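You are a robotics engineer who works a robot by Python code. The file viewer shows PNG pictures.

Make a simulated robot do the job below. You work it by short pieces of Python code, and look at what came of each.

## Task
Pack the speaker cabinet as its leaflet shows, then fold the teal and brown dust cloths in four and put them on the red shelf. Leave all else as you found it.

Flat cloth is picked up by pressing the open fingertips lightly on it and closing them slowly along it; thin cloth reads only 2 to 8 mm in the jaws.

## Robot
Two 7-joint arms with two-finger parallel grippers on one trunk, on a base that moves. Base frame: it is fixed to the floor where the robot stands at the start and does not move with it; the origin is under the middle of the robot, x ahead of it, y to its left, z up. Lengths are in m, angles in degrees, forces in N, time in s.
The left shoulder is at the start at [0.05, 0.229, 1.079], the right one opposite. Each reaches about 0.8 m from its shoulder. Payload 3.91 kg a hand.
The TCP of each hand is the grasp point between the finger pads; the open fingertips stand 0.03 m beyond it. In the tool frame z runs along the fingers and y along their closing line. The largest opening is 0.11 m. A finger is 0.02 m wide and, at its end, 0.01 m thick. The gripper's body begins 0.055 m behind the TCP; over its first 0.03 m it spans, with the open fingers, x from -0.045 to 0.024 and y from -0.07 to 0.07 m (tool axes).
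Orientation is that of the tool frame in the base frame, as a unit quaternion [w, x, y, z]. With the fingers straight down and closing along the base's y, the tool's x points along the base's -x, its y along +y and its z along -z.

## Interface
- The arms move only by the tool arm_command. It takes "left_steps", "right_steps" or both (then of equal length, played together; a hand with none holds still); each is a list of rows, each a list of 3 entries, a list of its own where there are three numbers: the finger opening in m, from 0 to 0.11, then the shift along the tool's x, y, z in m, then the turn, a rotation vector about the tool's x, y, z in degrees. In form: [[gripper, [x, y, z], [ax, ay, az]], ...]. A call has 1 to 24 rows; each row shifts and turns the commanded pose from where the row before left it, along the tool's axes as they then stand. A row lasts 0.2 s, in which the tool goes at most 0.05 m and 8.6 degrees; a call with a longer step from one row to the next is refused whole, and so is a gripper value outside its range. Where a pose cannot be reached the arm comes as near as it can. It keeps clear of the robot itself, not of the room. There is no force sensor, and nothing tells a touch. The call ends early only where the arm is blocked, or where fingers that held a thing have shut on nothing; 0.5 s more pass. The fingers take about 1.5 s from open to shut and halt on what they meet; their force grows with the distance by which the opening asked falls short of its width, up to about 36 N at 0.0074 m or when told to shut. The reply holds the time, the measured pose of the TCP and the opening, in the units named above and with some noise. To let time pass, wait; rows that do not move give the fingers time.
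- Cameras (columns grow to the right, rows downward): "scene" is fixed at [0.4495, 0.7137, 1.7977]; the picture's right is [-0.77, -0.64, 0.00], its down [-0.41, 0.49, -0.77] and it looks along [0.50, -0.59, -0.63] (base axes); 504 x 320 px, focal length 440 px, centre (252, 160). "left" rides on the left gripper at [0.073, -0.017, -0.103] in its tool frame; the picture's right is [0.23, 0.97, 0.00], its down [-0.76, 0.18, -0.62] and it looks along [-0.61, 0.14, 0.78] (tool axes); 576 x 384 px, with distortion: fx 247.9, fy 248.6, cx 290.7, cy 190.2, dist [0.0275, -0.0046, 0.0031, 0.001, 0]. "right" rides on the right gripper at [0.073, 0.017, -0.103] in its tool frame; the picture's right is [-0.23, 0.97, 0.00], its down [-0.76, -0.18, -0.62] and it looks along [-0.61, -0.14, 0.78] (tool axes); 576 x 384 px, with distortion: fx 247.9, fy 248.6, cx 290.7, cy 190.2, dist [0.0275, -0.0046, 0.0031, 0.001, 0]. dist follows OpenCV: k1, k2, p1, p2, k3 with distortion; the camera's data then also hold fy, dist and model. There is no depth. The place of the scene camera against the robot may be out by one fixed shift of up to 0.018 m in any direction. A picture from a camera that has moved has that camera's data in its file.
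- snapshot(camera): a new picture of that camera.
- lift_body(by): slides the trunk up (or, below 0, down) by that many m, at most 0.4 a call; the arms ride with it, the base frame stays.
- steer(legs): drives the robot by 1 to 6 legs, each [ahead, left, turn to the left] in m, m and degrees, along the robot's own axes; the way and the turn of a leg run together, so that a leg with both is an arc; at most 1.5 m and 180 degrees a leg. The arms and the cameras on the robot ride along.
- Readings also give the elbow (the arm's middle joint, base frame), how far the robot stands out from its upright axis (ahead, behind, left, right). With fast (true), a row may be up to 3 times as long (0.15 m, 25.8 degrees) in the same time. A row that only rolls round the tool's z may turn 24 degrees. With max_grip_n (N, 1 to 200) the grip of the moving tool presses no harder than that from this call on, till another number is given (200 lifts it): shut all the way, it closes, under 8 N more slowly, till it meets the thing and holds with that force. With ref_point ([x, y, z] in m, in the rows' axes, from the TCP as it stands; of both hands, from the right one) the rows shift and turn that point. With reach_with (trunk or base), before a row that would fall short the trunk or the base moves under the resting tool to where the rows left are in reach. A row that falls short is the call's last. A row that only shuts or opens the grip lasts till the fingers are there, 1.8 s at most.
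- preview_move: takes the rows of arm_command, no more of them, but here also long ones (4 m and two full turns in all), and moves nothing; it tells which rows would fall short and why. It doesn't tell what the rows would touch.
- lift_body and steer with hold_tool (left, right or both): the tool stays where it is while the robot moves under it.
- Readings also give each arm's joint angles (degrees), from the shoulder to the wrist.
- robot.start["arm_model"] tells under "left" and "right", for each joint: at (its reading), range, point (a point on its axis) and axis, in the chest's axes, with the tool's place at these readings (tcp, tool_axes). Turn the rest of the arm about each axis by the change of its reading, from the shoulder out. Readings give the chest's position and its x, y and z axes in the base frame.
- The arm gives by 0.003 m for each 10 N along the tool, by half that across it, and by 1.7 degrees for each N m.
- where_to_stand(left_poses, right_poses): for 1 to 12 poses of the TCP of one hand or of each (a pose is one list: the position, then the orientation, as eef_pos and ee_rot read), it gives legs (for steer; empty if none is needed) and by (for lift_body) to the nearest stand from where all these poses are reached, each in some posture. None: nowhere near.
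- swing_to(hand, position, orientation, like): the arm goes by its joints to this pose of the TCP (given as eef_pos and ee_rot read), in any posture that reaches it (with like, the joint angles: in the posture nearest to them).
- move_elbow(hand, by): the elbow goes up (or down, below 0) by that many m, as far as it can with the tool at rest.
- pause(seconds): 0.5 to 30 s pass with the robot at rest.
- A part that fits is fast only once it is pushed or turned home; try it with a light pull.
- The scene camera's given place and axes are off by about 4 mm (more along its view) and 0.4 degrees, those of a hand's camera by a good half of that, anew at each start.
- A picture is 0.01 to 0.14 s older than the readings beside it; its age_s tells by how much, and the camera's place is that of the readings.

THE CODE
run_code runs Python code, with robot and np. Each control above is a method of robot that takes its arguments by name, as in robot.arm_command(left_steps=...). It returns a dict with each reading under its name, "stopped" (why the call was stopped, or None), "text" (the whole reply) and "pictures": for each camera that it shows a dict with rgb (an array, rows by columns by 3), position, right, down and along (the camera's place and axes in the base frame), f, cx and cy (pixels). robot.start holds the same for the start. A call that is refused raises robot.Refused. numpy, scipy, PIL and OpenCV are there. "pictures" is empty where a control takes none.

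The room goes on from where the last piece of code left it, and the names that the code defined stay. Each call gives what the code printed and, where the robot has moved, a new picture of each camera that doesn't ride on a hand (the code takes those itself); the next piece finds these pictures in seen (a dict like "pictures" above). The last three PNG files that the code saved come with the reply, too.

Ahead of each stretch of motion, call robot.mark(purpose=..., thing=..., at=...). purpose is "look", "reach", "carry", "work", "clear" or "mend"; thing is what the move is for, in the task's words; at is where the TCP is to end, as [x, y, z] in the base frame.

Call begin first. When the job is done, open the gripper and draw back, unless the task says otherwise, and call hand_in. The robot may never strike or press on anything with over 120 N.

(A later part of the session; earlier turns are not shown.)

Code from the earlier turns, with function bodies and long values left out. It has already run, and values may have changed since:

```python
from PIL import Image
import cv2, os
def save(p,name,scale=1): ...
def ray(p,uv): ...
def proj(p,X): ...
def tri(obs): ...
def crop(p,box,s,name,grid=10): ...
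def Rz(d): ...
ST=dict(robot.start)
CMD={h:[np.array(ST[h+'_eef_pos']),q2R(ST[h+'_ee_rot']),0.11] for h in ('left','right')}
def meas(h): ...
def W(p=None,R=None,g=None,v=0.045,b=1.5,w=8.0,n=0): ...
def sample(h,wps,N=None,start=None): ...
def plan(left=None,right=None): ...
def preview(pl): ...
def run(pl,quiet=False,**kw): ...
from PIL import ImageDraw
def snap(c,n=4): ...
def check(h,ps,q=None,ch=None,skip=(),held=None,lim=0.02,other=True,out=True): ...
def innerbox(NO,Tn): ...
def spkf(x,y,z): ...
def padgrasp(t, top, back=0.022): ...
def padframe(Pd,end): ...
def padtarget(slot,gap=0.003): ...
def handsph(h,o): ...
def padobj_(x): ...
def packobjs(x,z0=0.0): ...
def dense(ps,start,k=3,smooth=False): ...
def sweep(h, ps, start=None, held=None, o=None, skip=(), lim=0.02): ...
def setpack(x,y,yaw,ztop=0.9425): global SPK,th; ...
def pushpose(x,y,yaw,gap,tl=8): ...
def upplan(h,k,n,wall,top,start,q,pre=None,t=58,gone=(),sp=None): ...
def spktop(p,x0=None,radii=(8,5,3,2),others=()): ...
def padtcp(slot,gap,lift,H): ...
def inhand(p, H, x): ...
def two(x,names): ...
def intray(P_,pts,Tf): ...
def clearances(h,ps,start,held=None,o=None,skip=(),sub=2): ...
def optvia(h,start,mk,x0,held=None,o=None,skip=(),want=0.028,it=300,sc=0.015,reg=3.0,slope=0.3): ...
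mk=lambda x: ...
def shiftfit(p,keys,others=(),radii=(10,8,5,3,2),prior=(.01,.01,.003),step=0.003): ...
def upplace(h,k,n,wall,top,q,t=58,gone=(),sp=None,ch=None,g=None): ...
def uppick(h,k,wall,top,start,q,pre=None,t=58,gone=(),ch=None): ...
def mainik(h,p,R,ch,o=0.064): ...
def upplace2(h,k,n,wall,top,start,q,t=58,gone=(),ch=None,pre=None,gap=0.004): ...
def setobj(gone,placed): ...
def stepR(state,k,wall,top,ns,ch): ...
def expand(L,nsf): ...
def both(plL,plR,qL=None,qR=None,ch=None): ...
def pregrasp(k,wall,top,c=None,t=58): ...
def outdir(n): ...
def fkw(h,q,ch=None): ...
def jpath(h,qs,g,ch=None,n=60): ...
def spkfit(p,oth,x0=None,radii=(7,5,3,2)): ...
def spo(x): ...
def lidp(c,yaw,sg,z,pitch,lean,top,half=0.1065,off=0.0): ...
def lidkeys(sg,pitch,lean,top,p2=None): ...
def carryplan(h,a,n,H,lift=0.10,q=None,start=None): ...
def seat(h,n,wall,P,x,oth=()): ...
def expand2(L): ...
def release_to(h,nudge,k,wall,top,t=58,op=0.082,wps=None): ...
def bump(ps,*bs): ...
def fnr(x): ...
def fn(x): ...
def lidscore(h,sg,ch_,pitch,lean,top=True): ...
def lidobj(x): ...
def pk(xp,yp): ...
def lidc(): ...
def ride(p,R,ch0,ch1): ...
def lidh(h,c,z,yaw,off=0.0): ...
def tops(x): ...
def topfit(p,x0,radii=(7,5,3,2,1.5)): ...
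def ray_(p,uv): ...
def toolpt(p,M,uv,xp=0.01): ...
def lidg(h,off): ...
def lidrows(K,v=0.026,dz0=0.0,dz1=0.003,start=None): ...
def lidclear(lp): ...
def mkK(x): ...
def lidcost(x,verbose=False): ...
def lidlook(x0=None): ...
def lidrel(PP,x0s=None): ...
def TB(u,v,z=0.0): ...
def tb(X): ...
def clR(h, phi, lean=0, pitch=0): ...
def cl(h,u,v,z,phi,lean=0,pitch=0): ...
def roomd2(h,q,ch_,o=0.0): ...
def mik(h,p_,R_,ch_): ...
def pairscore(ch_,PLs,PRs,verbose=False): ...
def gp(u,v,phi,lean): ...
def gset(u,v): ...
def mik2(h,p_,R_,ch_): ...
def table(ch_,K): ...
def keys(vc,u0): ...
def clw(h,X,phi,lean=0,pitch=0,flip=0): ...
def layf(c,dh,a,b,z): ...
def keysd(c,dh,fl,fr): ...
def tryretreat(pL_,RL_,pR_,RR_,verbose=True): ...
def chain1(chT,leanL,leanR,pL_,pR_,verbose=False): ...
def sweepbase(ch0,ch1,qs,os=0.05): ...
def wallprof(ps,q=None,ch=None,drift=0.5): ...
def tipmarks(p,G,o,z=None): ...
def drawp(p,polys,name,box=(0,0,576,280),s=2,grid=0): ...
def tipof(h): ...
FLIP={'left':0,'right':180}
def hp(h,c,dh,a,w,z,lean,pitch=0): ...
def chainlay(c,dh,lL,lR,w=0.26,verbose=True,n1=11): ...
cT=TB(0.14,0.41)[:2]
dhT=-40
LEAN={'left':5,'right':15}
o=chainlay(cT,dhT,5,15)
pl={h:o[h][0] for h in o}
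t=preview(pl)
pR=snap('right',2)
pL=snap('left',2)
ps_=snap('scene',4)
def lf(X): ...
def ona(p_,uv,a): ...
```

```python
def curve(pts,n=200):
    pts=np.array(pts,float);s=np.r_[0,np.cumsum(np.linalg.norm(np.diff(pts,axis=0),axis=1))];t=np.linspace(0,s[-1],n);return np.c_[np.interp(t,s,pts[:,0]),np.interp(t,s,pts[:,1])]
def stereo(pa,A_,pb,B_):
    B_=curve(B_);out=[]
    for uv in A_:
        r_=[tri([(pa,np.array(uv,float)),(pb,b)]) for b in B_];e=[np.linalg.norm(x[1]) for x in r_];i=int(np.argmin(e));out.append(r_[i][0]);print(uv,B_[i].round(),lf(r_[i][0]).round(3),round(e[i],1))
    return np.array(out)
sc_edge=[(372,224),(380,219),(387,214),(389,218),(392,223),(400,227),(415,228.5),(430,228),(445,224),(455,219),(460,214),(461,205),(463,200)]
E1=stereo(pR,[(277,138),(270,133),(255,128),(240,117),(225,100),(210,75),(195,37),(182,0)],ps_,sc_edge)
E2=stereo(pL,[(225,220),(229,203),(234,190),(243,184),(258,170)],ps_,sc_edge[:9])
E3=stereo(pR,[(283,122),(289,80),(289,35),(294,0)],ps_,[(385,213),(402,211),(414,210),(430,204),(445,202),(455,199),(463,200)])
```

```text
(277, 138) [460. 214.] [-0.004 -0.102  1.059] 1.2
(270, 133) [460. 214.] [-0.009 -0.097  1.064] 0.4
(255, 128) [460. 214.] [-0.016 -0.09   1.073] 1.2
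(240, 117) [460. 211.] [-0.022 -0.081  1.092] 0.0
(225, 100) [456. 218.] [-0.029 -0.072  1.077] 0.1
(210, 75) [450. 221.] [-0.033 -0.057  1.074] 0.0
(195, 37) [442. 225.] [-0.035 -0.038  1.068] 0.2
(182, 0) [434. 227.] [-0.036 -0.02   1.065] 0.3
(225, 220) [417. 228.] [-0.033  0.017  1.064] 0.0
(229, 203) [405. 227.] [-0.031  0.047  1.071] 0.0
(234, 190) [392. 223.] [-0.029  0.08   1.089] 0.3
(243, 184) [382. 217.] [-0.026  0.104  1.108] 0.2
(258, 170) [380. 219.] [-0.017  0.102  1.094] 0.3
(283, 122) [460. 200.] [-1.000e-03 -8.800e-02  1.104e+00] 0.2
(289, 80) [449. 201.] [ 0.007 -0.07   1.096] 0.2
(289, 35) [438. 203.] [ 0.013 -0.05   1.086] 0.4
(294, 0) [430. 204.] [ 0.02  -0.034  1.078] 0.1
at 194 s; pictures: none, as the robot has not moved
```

```python
def pairK(K,N=None,c=None,dh=None):
    # K: (a, spacing, z, pitch, v, b[, side shift])
    c=cT if c is None else c;dh=dhT if dh is None else dh
    w={h:[W(*hp(h,c+(Rz(dh)@[0,k[6] if len(k)>6 else 0,0])[:2],dh,k[0],k[1],k[2]+DZ[h],LEAN[h],k[3]),v=k[4],b=k[5]) for k in K] for h in('left','right')}
    return plan(**w) if N is None else {h:sample(h,w[h],N) for h in w}
DZ={'left':-0.003,'right':0.003}
def look3(sb=(330,160,504,320)):
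    global pR,pL,ps_
    pR=snap('right',2);pL=snap('left',2);ps_=snap('scene',3);save(pL,'l.png',2);save(pR,'r.png',2);crop(ps_,sb,6,'a.png',10)
pl=pairK([(0.0,0.245,1.055,10,0.01,1)]);print(len(pl['left']),preview(pl));run(pl);look3()
e=Rz(dhT)[:,1];print([((meas(h)[0]-CMD[h][0])@e*1e3).round(1) for h in pl])
```

```text
4 every row is in reach
  left p [0.668  0.0559 1.0812] err mm [-0.4  0.3 -0.2] deg [-0.3  0.4 -0.2] open 0.0021 q [124.5, 62.8, -97.5, 120.5, -71.0, 92.5, 153.2] elb [0.71, 0.378, 1.1971]
  right p [ 0.5049 -0.1379  1.0856] err mm [ 0.5  2.3 -0.9] deg [-0.2 -0.2 -0.4] open 0.0028 q [128.7, 26.3, -104.9, 106.7, -60.3, 66.9, -21.0] elb [0.1779, -0.2851, 1.2841]
  t 194.8 base [0.231, 0.1593, -45.2] chest [0.2301, 0.1576, 1.1091] out [0.45, 0.3, 0.56, 0.41]
[np.float64(-0.0), np.float64(2.1)]
at 196 s; pictures: scene, l.png, r.png, a.png
```

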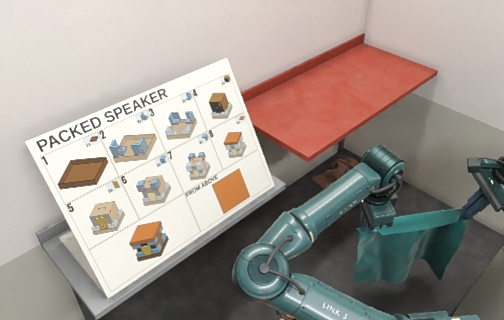

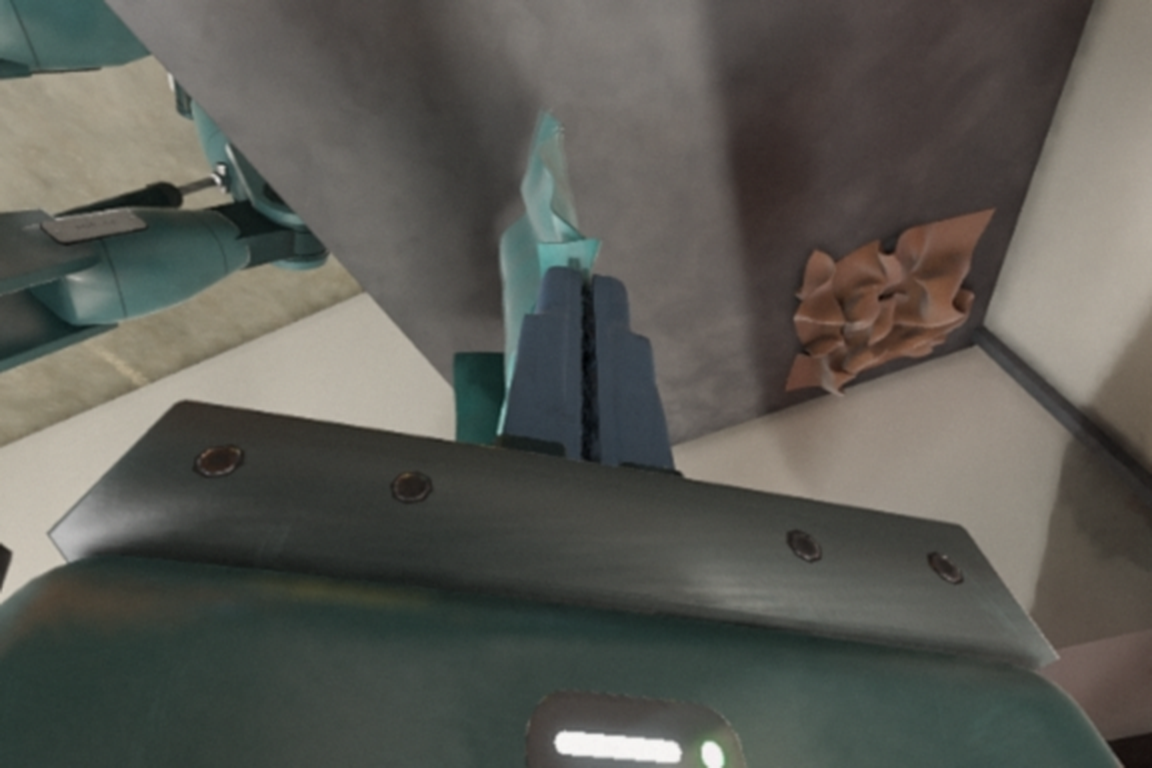

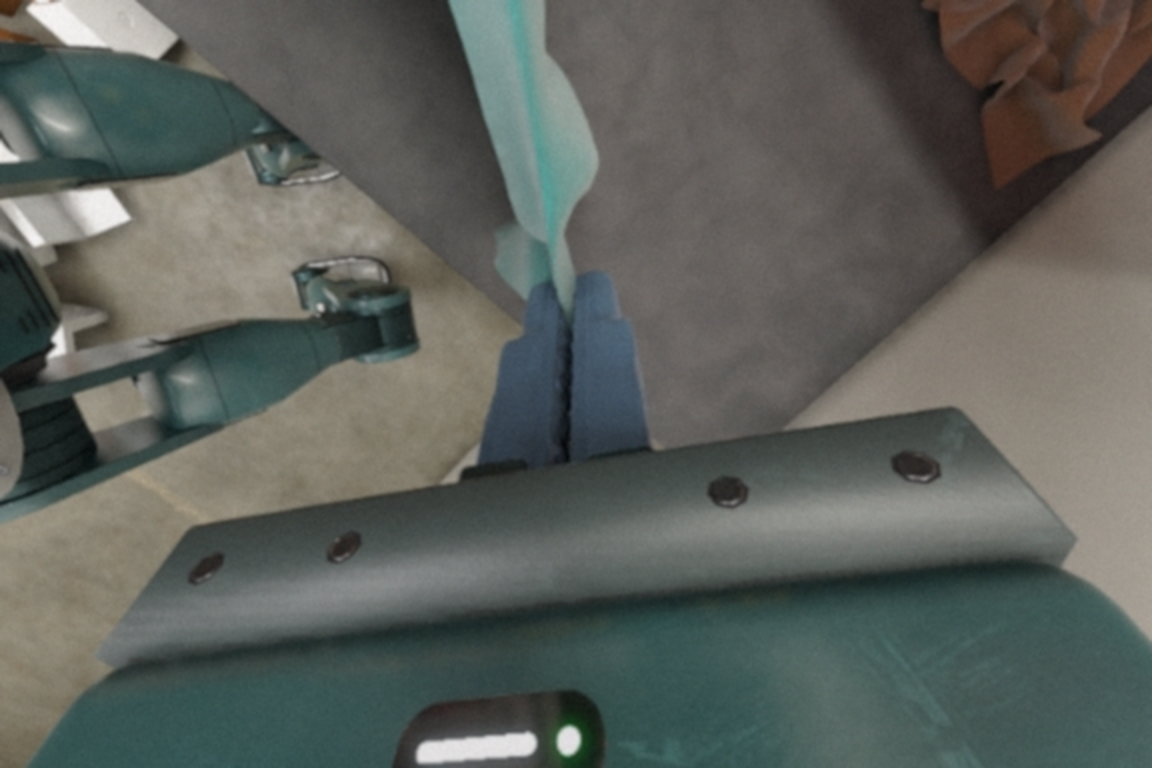

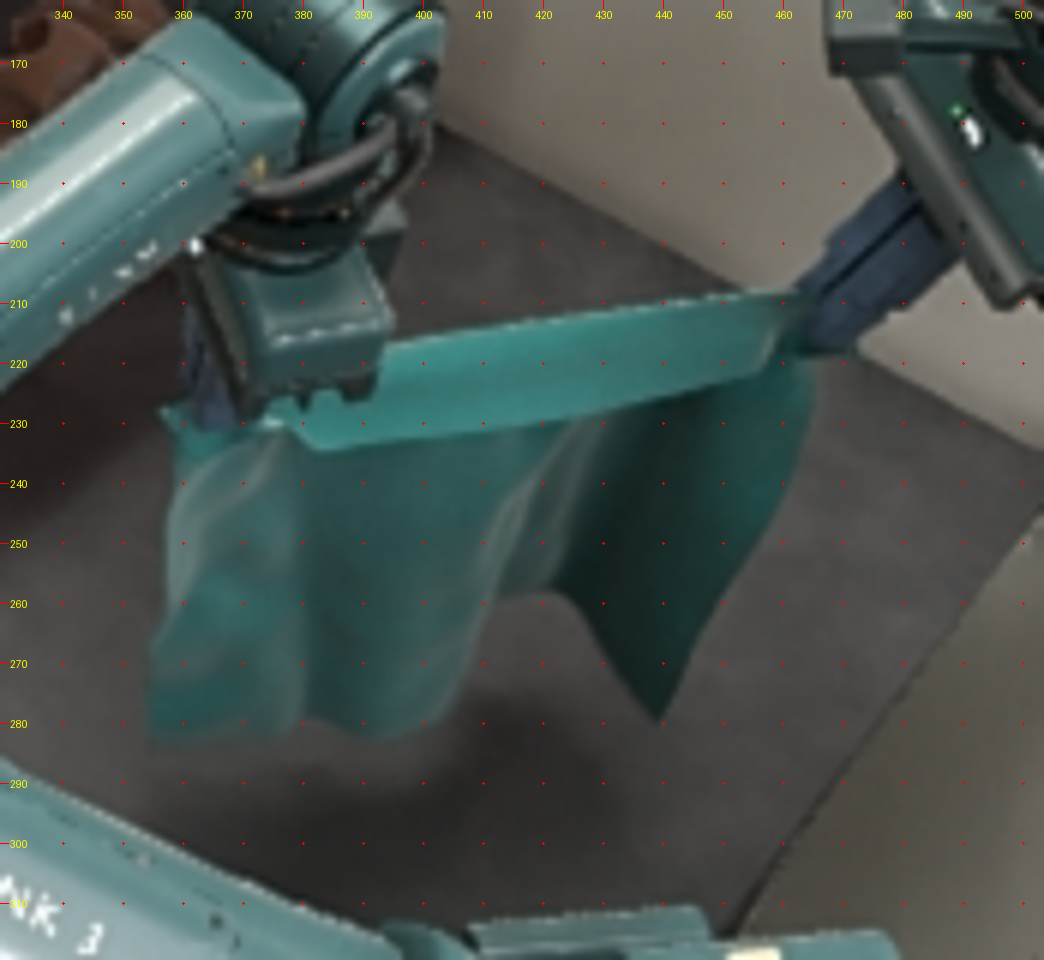

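```python
for nm,obs in (('BL',[(ps_,(354.5,283)),(pL,(274,55))]),('BR',[(ps_,(439,280)),(pL,(227,176)),(pR,(247.5,116))])):
    X,e=tri([(a,np.array(b,float)) for a,b in obs]);print(nm,lf(X).round(3),e)
a=[snap('scene',1) for i in range(4)]
im=np.hstack([np.array(Image.fromarray(p_['rgb'][200:295,345:475]).resize((390,285),Image.BICUBIC)) for p_ in a]);Image.fromarray(im).save('a.png')
p_=snap('left',1);crop(p_,(190,20,330,230),5,'l.png',20);p_=snap('right',1);crop(p_,(170,0,330,180),5,'r.png',20)
```

```text
BL [0.019 0.1   0.808] [array([0., 0.]), array([ 0., -0.])]
BR [-0.03  -0.107  0.834] [array([1.2, 2. ]), array([0.5, 2.3]), array([ 1.9, -3.8])]
at 197 s; pictures: a.png, l.png, r.png
```

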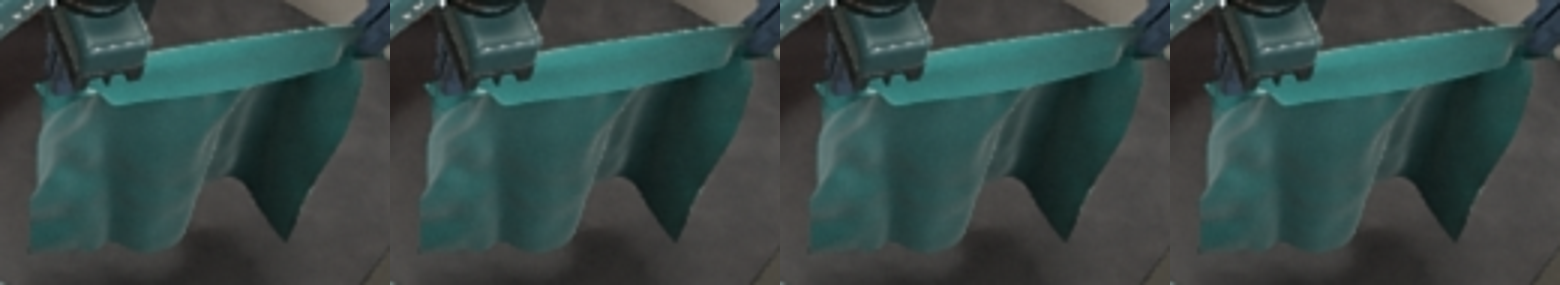

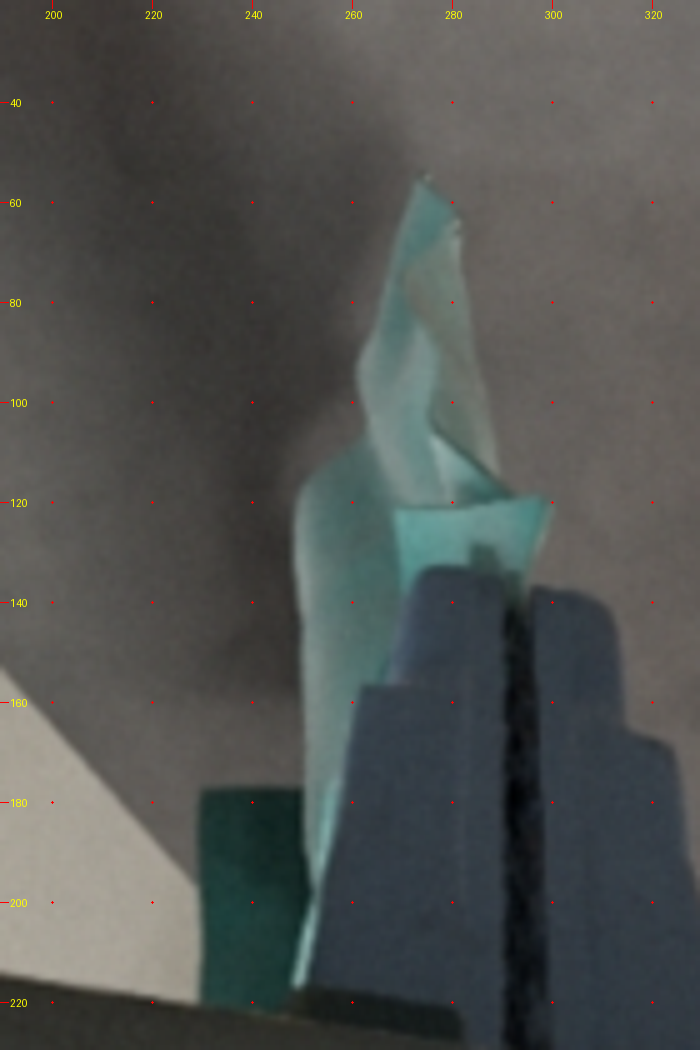

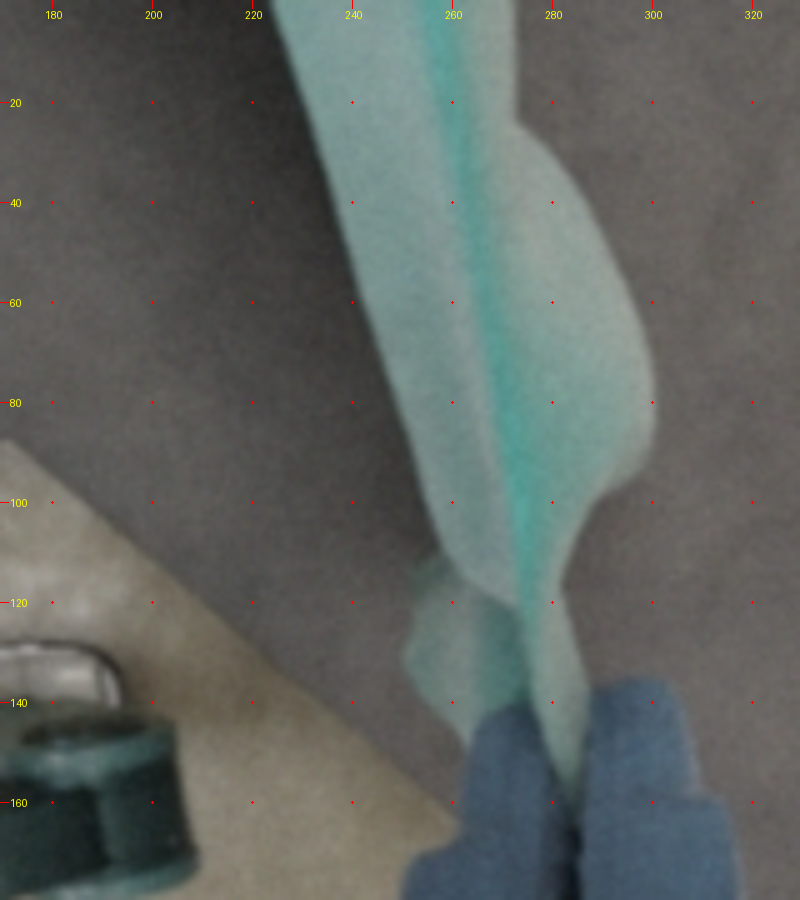

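```python
K=[(-0.005,0.243,1.03,10,0.02,2),(0.07,0.243,0.96,12,0.025,3),(0.16,0.243,0.88,18,0.025,3),(0.25,0.243,0.84,15,0.022,1)]
pl=pairK(K);print(len(pl['left']),preview(pl));print(wallprof(pl['right'],drift=0.7))
for h in pl: check(h,pl[h],lim=0.03,other=False,skip=('table',))
```

```text
15 every row is in reach
[0.075, 0.073, 0.071, 0.07, 0.069, 0.069, 0.069, 0.071, 0.073, 0.076, 0.081, 0.088, 0.099, 0.114, 0.108]
  left n 15 ikerr 0.0000 margin [47. 59. 38. 21. 69. 24. 18.] qend [  93.   36. -107.   66.  -86.   61.  125.] {('grey', 'fore'): (0.0316, 14), ('leaf', 'fore'): (0.0469, 14)}
  right n 15 ikerr 0.0002 margin [ 43.  22.  31.  35.  87.  50. 109.] qend [  90.   -1. -110.   38.  -68.   58.  -63.] {}
at 197 s; pictures: scene
```

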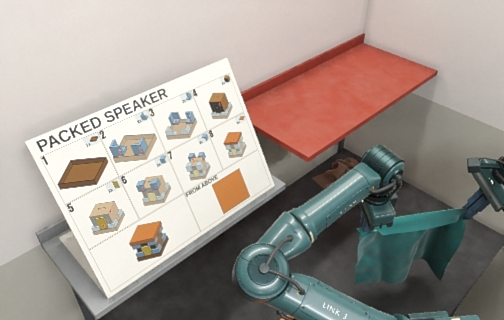

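```python
K=[(-0.012,0.243,1.03,10,0.02,2),(0.055,0.243,0.96,12,0.025,3),(0.14,0.243,0.88,18,0.025,3),(0.22,0.243,0.84,15,0.022,1)]
pl=pairK(K);t=preview(pl);print(len(pl['left']),t)
for h in pl: Q,E,res=check(h,pl[h],lim=0.04,other=False,skip=('table',))
if 'every row is in reach' in t:
    robot.mark(purpose='work',thing='teal dust cloth',at=pl['right'][-1][0].tolist())
    run(pl);look3()
```

```text
14 every row is in reach
  left n 14 ikerr 0.0000 margin [47. 64. 37. 20. 67. 24. 17.] qend [  95.   41. -109.   77.  -89.   61.  131.] {('grey', 'fore'): (0.0357, 13), ('leaf', 'fore'): (0.0511, 13)}
  right n 14 ikerr 0.0000 margin [ 42.  29.  29.  34.  84.  50. 119.] qend [  94.    6. -113.   54.  -71.   54.  -53.] {}
  left p [ 0.8328 -0.0852  0.8657] err mm [-1.6 -0.2 -0.2] deg [-0.3  0.2  0.1] open 0.0021 q [94.3, 41.0, -108.4, 77.1, -89.4, 60.8, 131.7] elb [0.735, 0.2429, 1.1201]
  right p [ 0.6712 -0.2779  0.8707] err mm [-0.5  1.3 -0.3] deg [-0.2  0.  -0.1] open 0.0028 q [94.2, 5.7, -113.0, 54.5, -70.8, 53.5, -52.5] elb [0.3131, -0.2679, 1.1228]
  t 200.5 base [0.231, 0.1593, -45.2] chest [0.2301, 0.1578, 1.108] out [0.66, 0.3, 0.49, 0.31]
at 201 s; pictures: scene, l.png, r.png, a.png
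```

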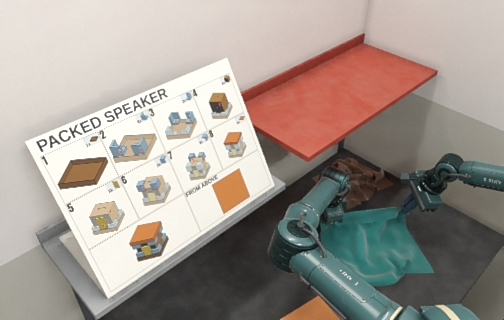

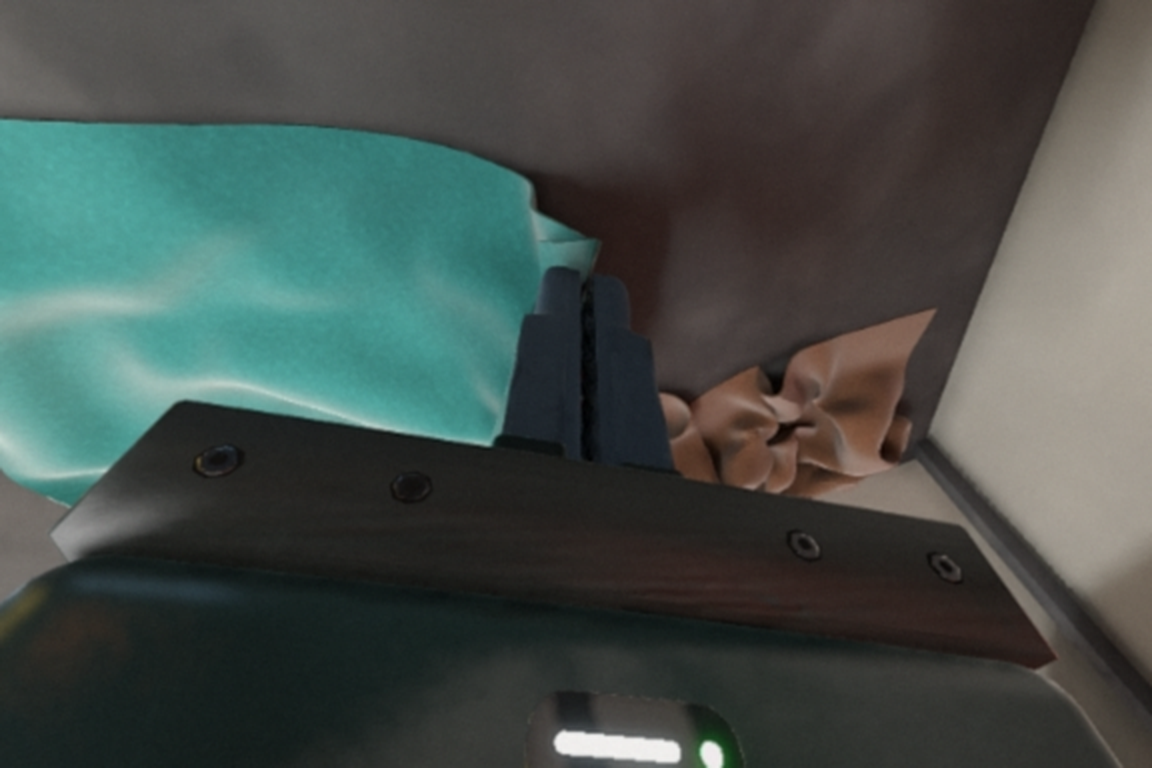

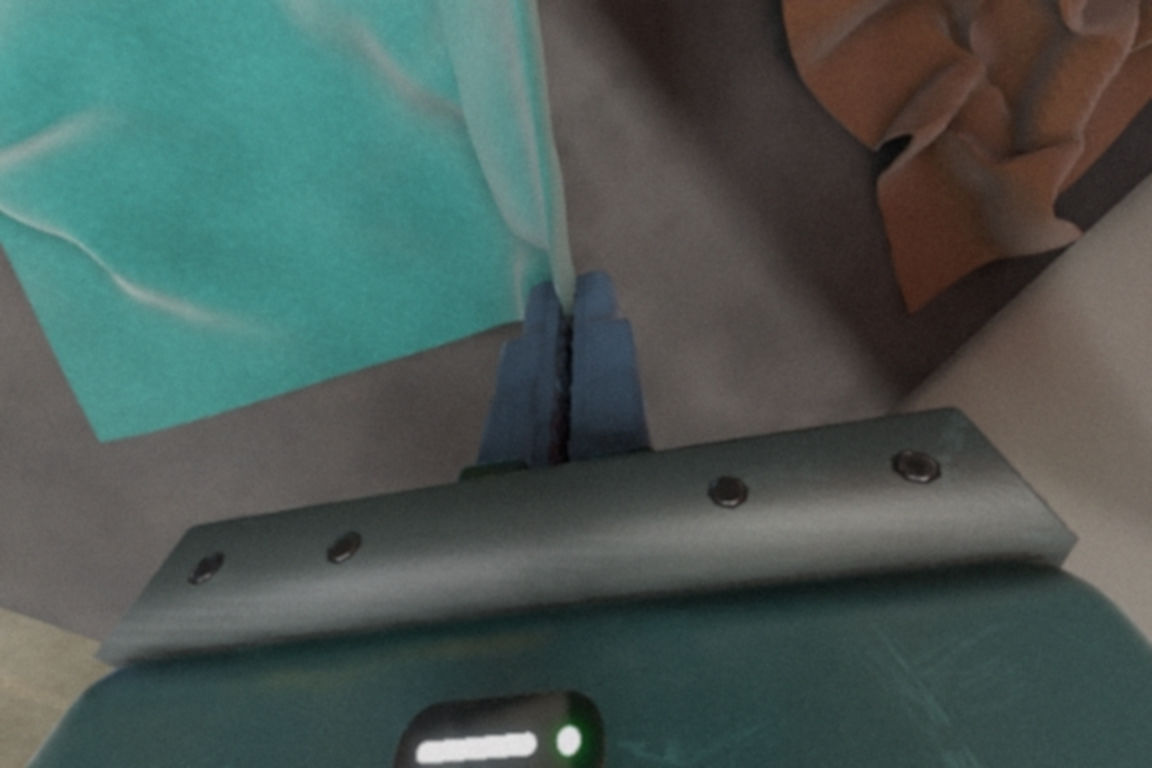

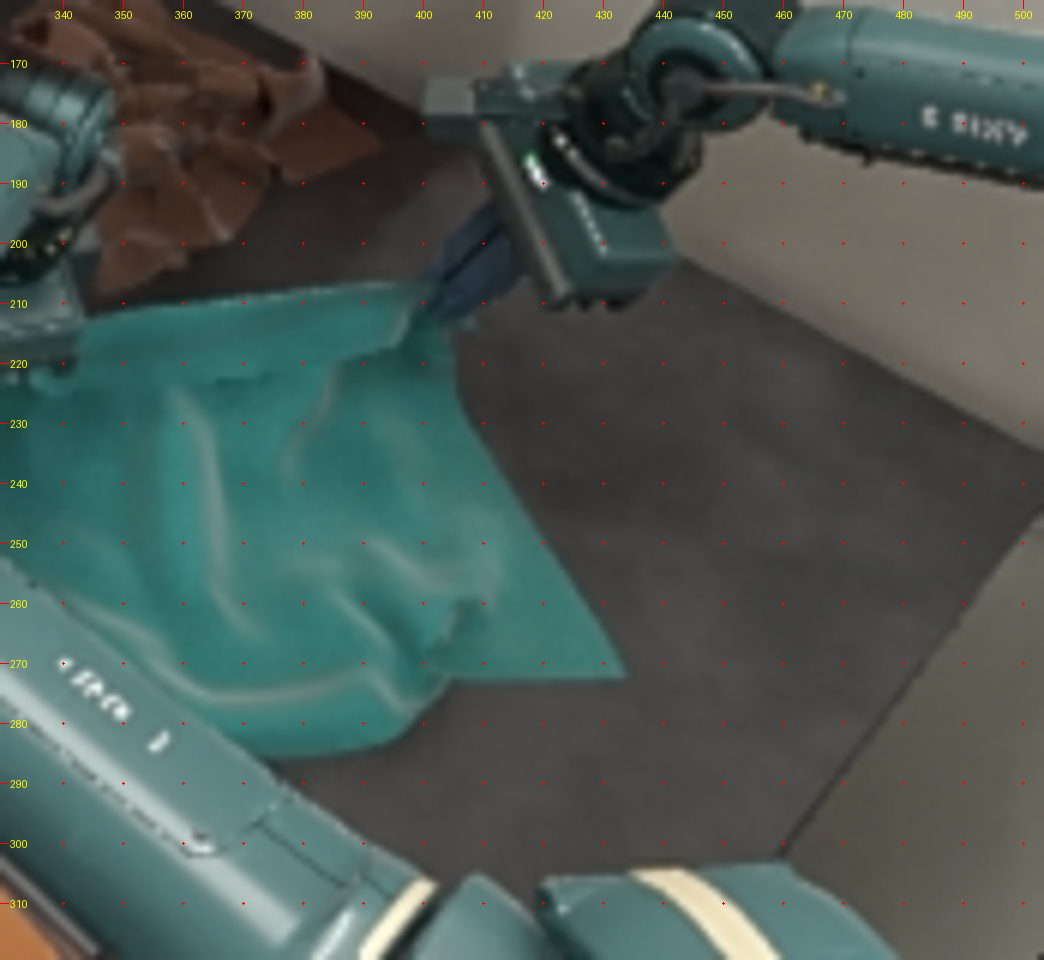

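```python
def ortho2(p,z,a0=-0.08,a1=0.30,b0=-0.2,b1=0.2,res=0.0005,c=None,dh=None,gam=1.0):
    c=cT if c is None else c;dh=dhT if dh is None else dh
    As=np.arange(a1,a0,-res);Bs=np.arange(b1,b0,-res);G=np.stack(list(np.meshgrid(As,Bs,indexing='ij'))+[np.zeros((len(As),len(Bs)))],-1)@Rz(dh).T+np.r_[c,z]
    uv=proj(p,G).astype(np.float32);dd=G-p['position'];cosang=(dd@p['along'])/np.linalg.norm(dd,axis=2);uv[cosang<0.5]=-50
    im=cv2.remap((255*(p['rgb']/255.)**gam).astype(np.uint8),uv[...,0],uv[...,1],cv2.INTER_CUBIC);im=Image.fromarray(im);d=ImageDraw.Draw(im)
    for a in np.arange(np.ceil(a0/0.05)*0.05,a1,0.05):
        d.text((2,(a1-a)/res-5),'%.2f'%a,fill=(255,255,0))
        for b in np.arange(np.ceil(b0/0.05)*0.05,b1,0.05): X=(b1-b)/res;Y=(a1-a)/res;d.ellipse([X-1.5,Y-1.5,X+1.5,Y+1.5],fill=(255,0,0))
    for b in np.arange(np.ceil(b0/0.05)*0.05,b1,0.05): d.text(((b1-b)/res-10,2),'%.2f'%b,fill=(255,255,0))
    return im
def orth3(name='o.png',z=0.779,**kw):
    ims=[ortho2(pL,z-0.004,**kw),ortho2(ps_,z,**kw),ortho2(pR,z+0.003,**kw)];Image.fromarray(np.hstack([np.array(i) for i in ims])).save(name)
orth3(res=0.0007)
```

```text
at 201 s; pictures: o.png
```

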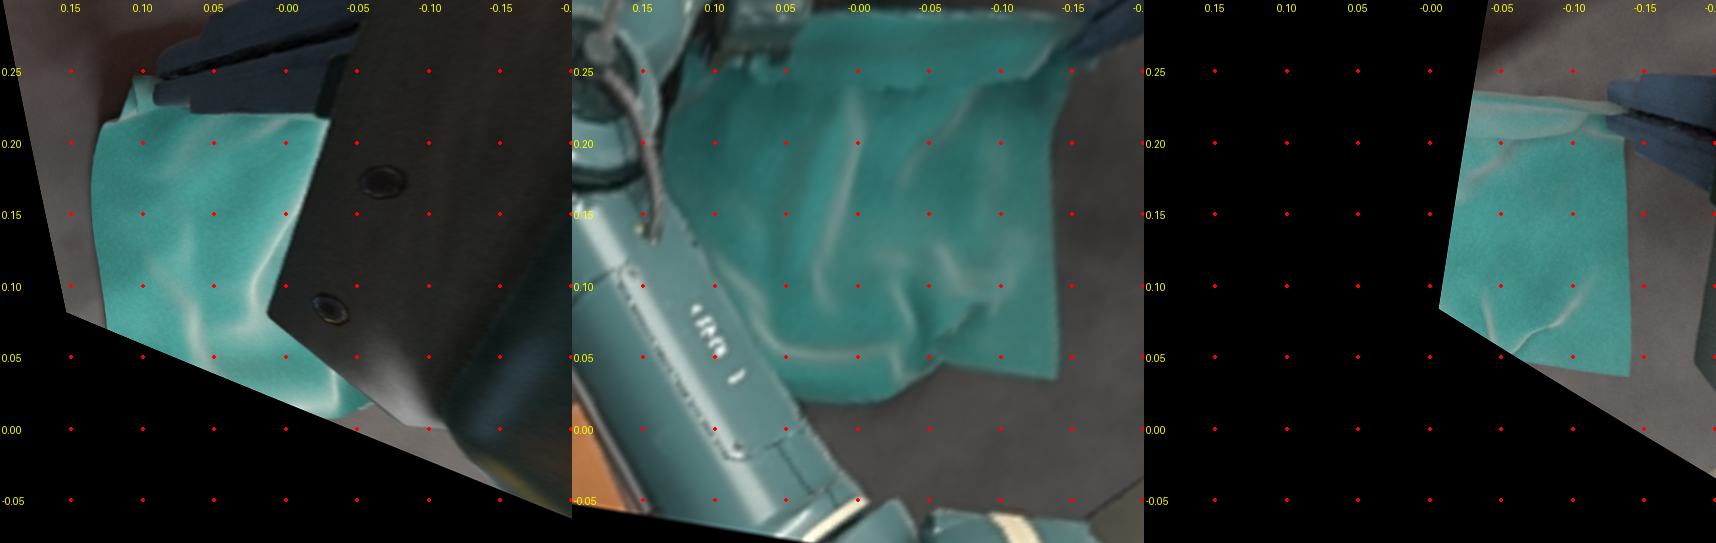

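```python
K=[(0.27,0.243,0.83,18,0.018,1,-0.02)]
pl=pairK(K);t=preview(pl);print(len(pl['left']),t,wallprof(pl['right']))
for h in pl: Q,E,res=check(h,pl[h],lim=0.04,other=False,skip=('table',))
print([lf(pl[h][-1][0]).round(3) for h in pl],[tb(pl[h][-1][0]).round(3) for h in pl])
```

```text
3 every row is in reach [0.111, 0.097, 0.083]
  left n 3 ikerr 0.0000 margin [77. 55. 39. 60. 75. 55. 42.] qend [  91.   32. -107.   62.  -88.   58.  126.] {('red', 'fore'): (0.06, 0), ('grey', 'fore'): (0.0378, 0), ('leaf', 'fore'): (0.0517, 0)}
  right n 3 ikerr 0.0001 margin [ 78.  22.  35.  31.  94.  59. 104.] qend [  88.   -1. -109.   33.  -68.   56.  -68.] {}
[array([0.261, 0.104, 0.855]), array([ 0.261, -0.149,  0.861])] [array([0.414, 0.35 , 0.855]), array([0.273, 0.14 , 0.861])]
at 201 s; pictures: scene
```

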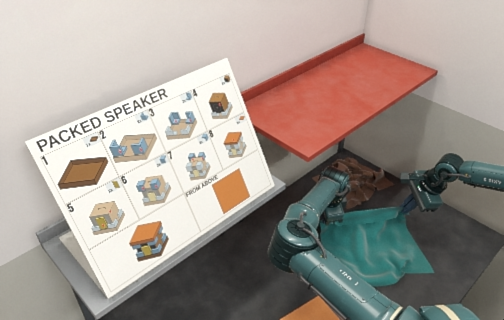

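```python
run(pl);look3((300,160,474,320));orth3(res=0.0007,a0=-0.03,a1=0.35)
```

```text
left p [ 0.8576 -0.1312  0.8553] err mm [-1.1  0.3 -0.1] deg [-0.3  0.4 -0.1] open 0.0021 q [90.5, 32.1, -106.3, 62.0, -88.2, 58.3, 125.8] elb [0.7249, 0.195, 1.105]
  right p [ 0.6958 -0.3245  0.8606] err mm [-0.2  1.3  0. ] deg [-0.5 -0.1  0. ] open 0.0028 q [88.3, -0.5, -109.3, 33.7, -68.8, 55.3, -67.1] elb [0.337, -0.2432, 1.0921]
  t 201.6 base [0.231, 0.1594, -45.2] chest [0.2302, 0.1578, 1.108] out [0.71, 0.3, 0.45, 0.3]
at 202 s; pictures: scene, r.png, a.png, o.png
```

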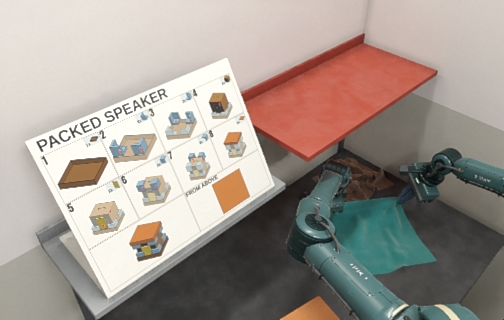

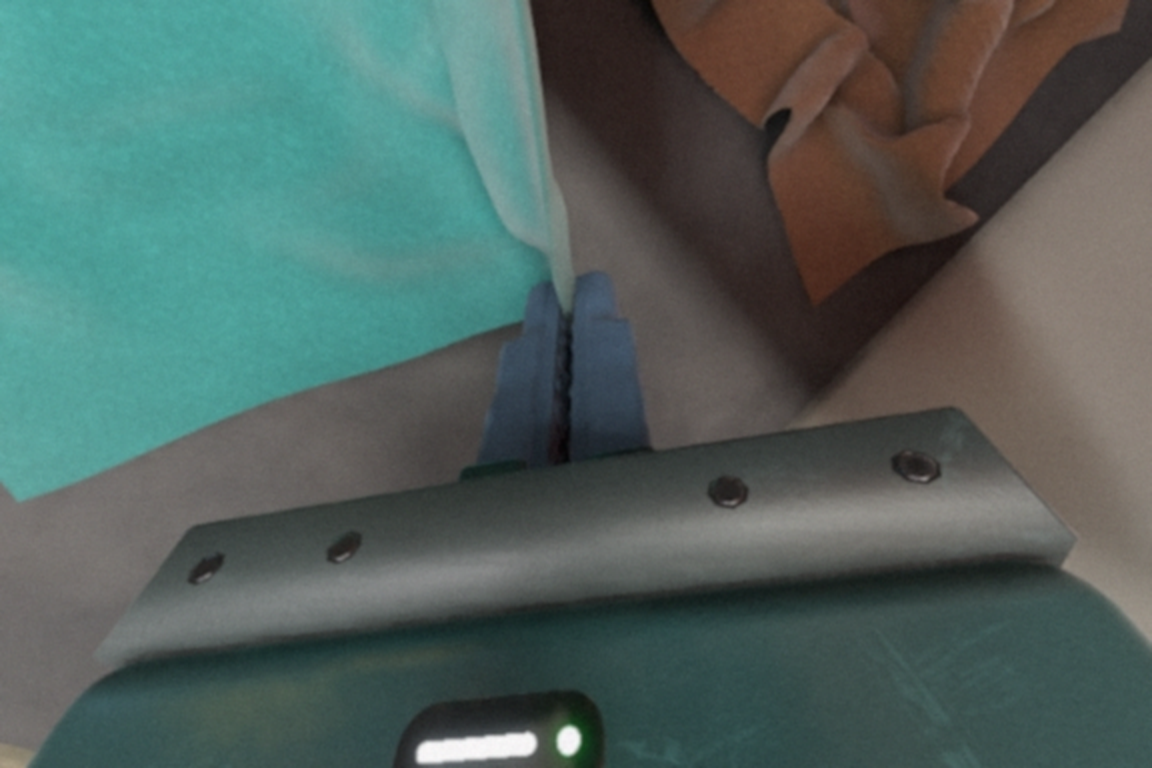

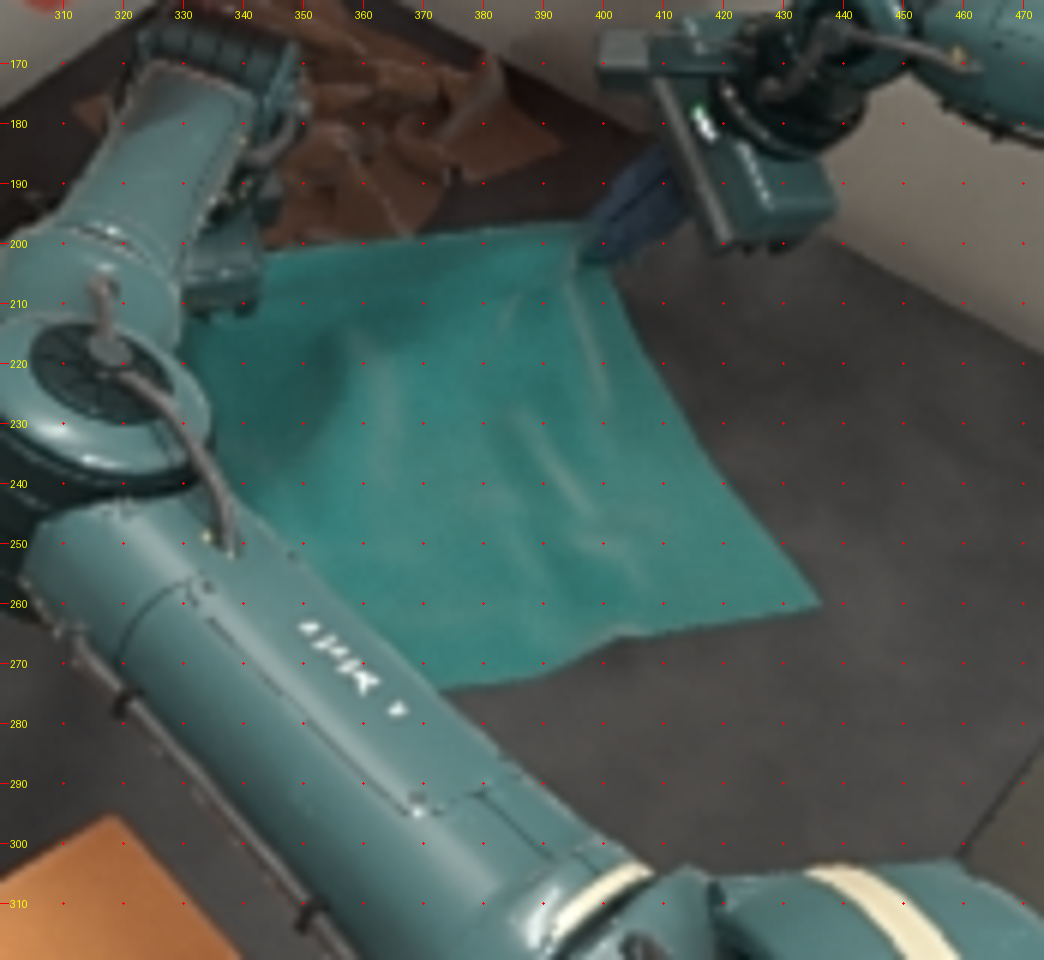

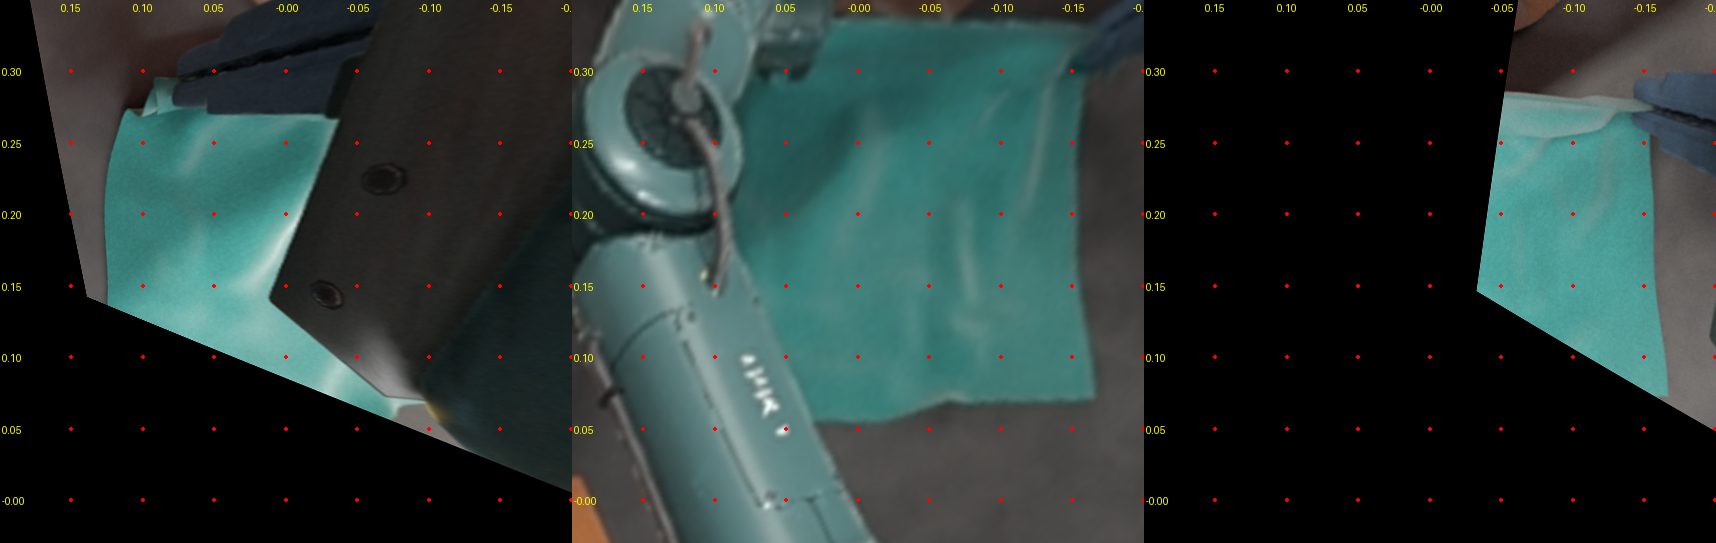

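```python
def hq(h,a,b,z,yaw=0,pitch=0,lean=None): return clw(h,layf(cT,dhT,a,b,z+DZ[h]),dhT+90+yaw,LEAN[h] if lean is None else lean,pitch,FLIP[h])
TG={'left':(0.094,0.100),'right':(0.132,-0.140)};w={}
for h in TG:
    s=lf(tipof(h));e=np.array(TG[h]);mid=lambda f:s[:2]+(e-s[:2])*f
    w[h]=[W(*hq(h,*mid(0.22),0.868,1,12),v=0.022,b=3),W(*hq(h,*mid(0.68),0.855,3,4),v=0.022,b=3),W(*hq(h,*mid(0.96),0.806,4.5,0),v=0.018)]
pl=plan(**w);t=preview(pl);print(len(pl['left']),t,wallprof(pl['right'],drift=0.7));print([round(np.linalg.norm(a[0]+0.03*a[1][:,2]-b[0]-0.03*b[1][:,2]),3) for a,b in zip(pl['left'],pl['right'])])
for h in pl: Q,E,res=check(h,pl[h],lim=0.035,other=False,skip=('table',))
```

```text
10 every row is in reach [0.087, 0.092, 0.098, 0.106, 0.101, 0.096, 0.091, 0.089, 0.086, 0.084]
[np.float64(0.243), np.float64(0.243), np.float64(0.242), np.float64(0.242), np.float64(0.242), np.float64(0.242), np.float64(0.242), np.float64(0.242), np.float64(0.243), np.float64(0.243)]
  left n 10 ikerr 0.0000 margin [73. 56. 37. 50. 77. 44. 26.] qend [  93.   46. -110.   94.  -86.   68.  146.] {('red', 'fore'): (0.0443, 2), ('grey', 'fore'): (0.0394, 0), ('leaf', 'fore'): (0.0521, 2), ('red', 'wrist'): (0.0546, 2)}
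  right n 10 ikerr 0.0000 margin [ 75.  24.  36.  34.  96.  49. 106.] qend [  92.   12. -111.   64.  -66.   63.  -55.] {}
at 202 s; pictures: scene
```

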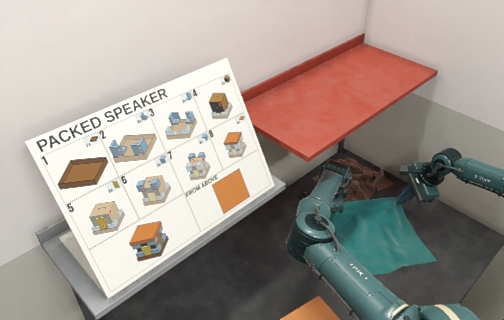

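```python
run(pl);look3((300,160,474,320));orth3(res=0.0007,a0=-0.03,a1=0.30)
```

```text
left p [ 0.7345 -0.0294  0.8332] err mm [-0.7  0.4  0.3] deg [-0.4 -0.   0.1] open 0.0021 q [93.4, 46.2, -110.4, 94.5, -86.1, 67.4, 146.4] elb [0.7381, 0.271, 1.1151]
  right p [ 0.6021 -0.2446  0.8371] err mm [-0.7  1.  -0.9] deg [-0.3 -0.3 -0.1] open 0.0028 q [92.3, 12.0, -112.6, 64.7, -65.5, 61.7, -54.4] elb [0.2871, -0.2902, 1.1141]
  t 204.1 base [0.231, 0.1593, -45.2] chest [0.2302, 0.1578, 1.1088] out [0.61, 0.3, 0.51, 0.35]
at 204 s; pictures: scene, r.png, a.png, o.png
```

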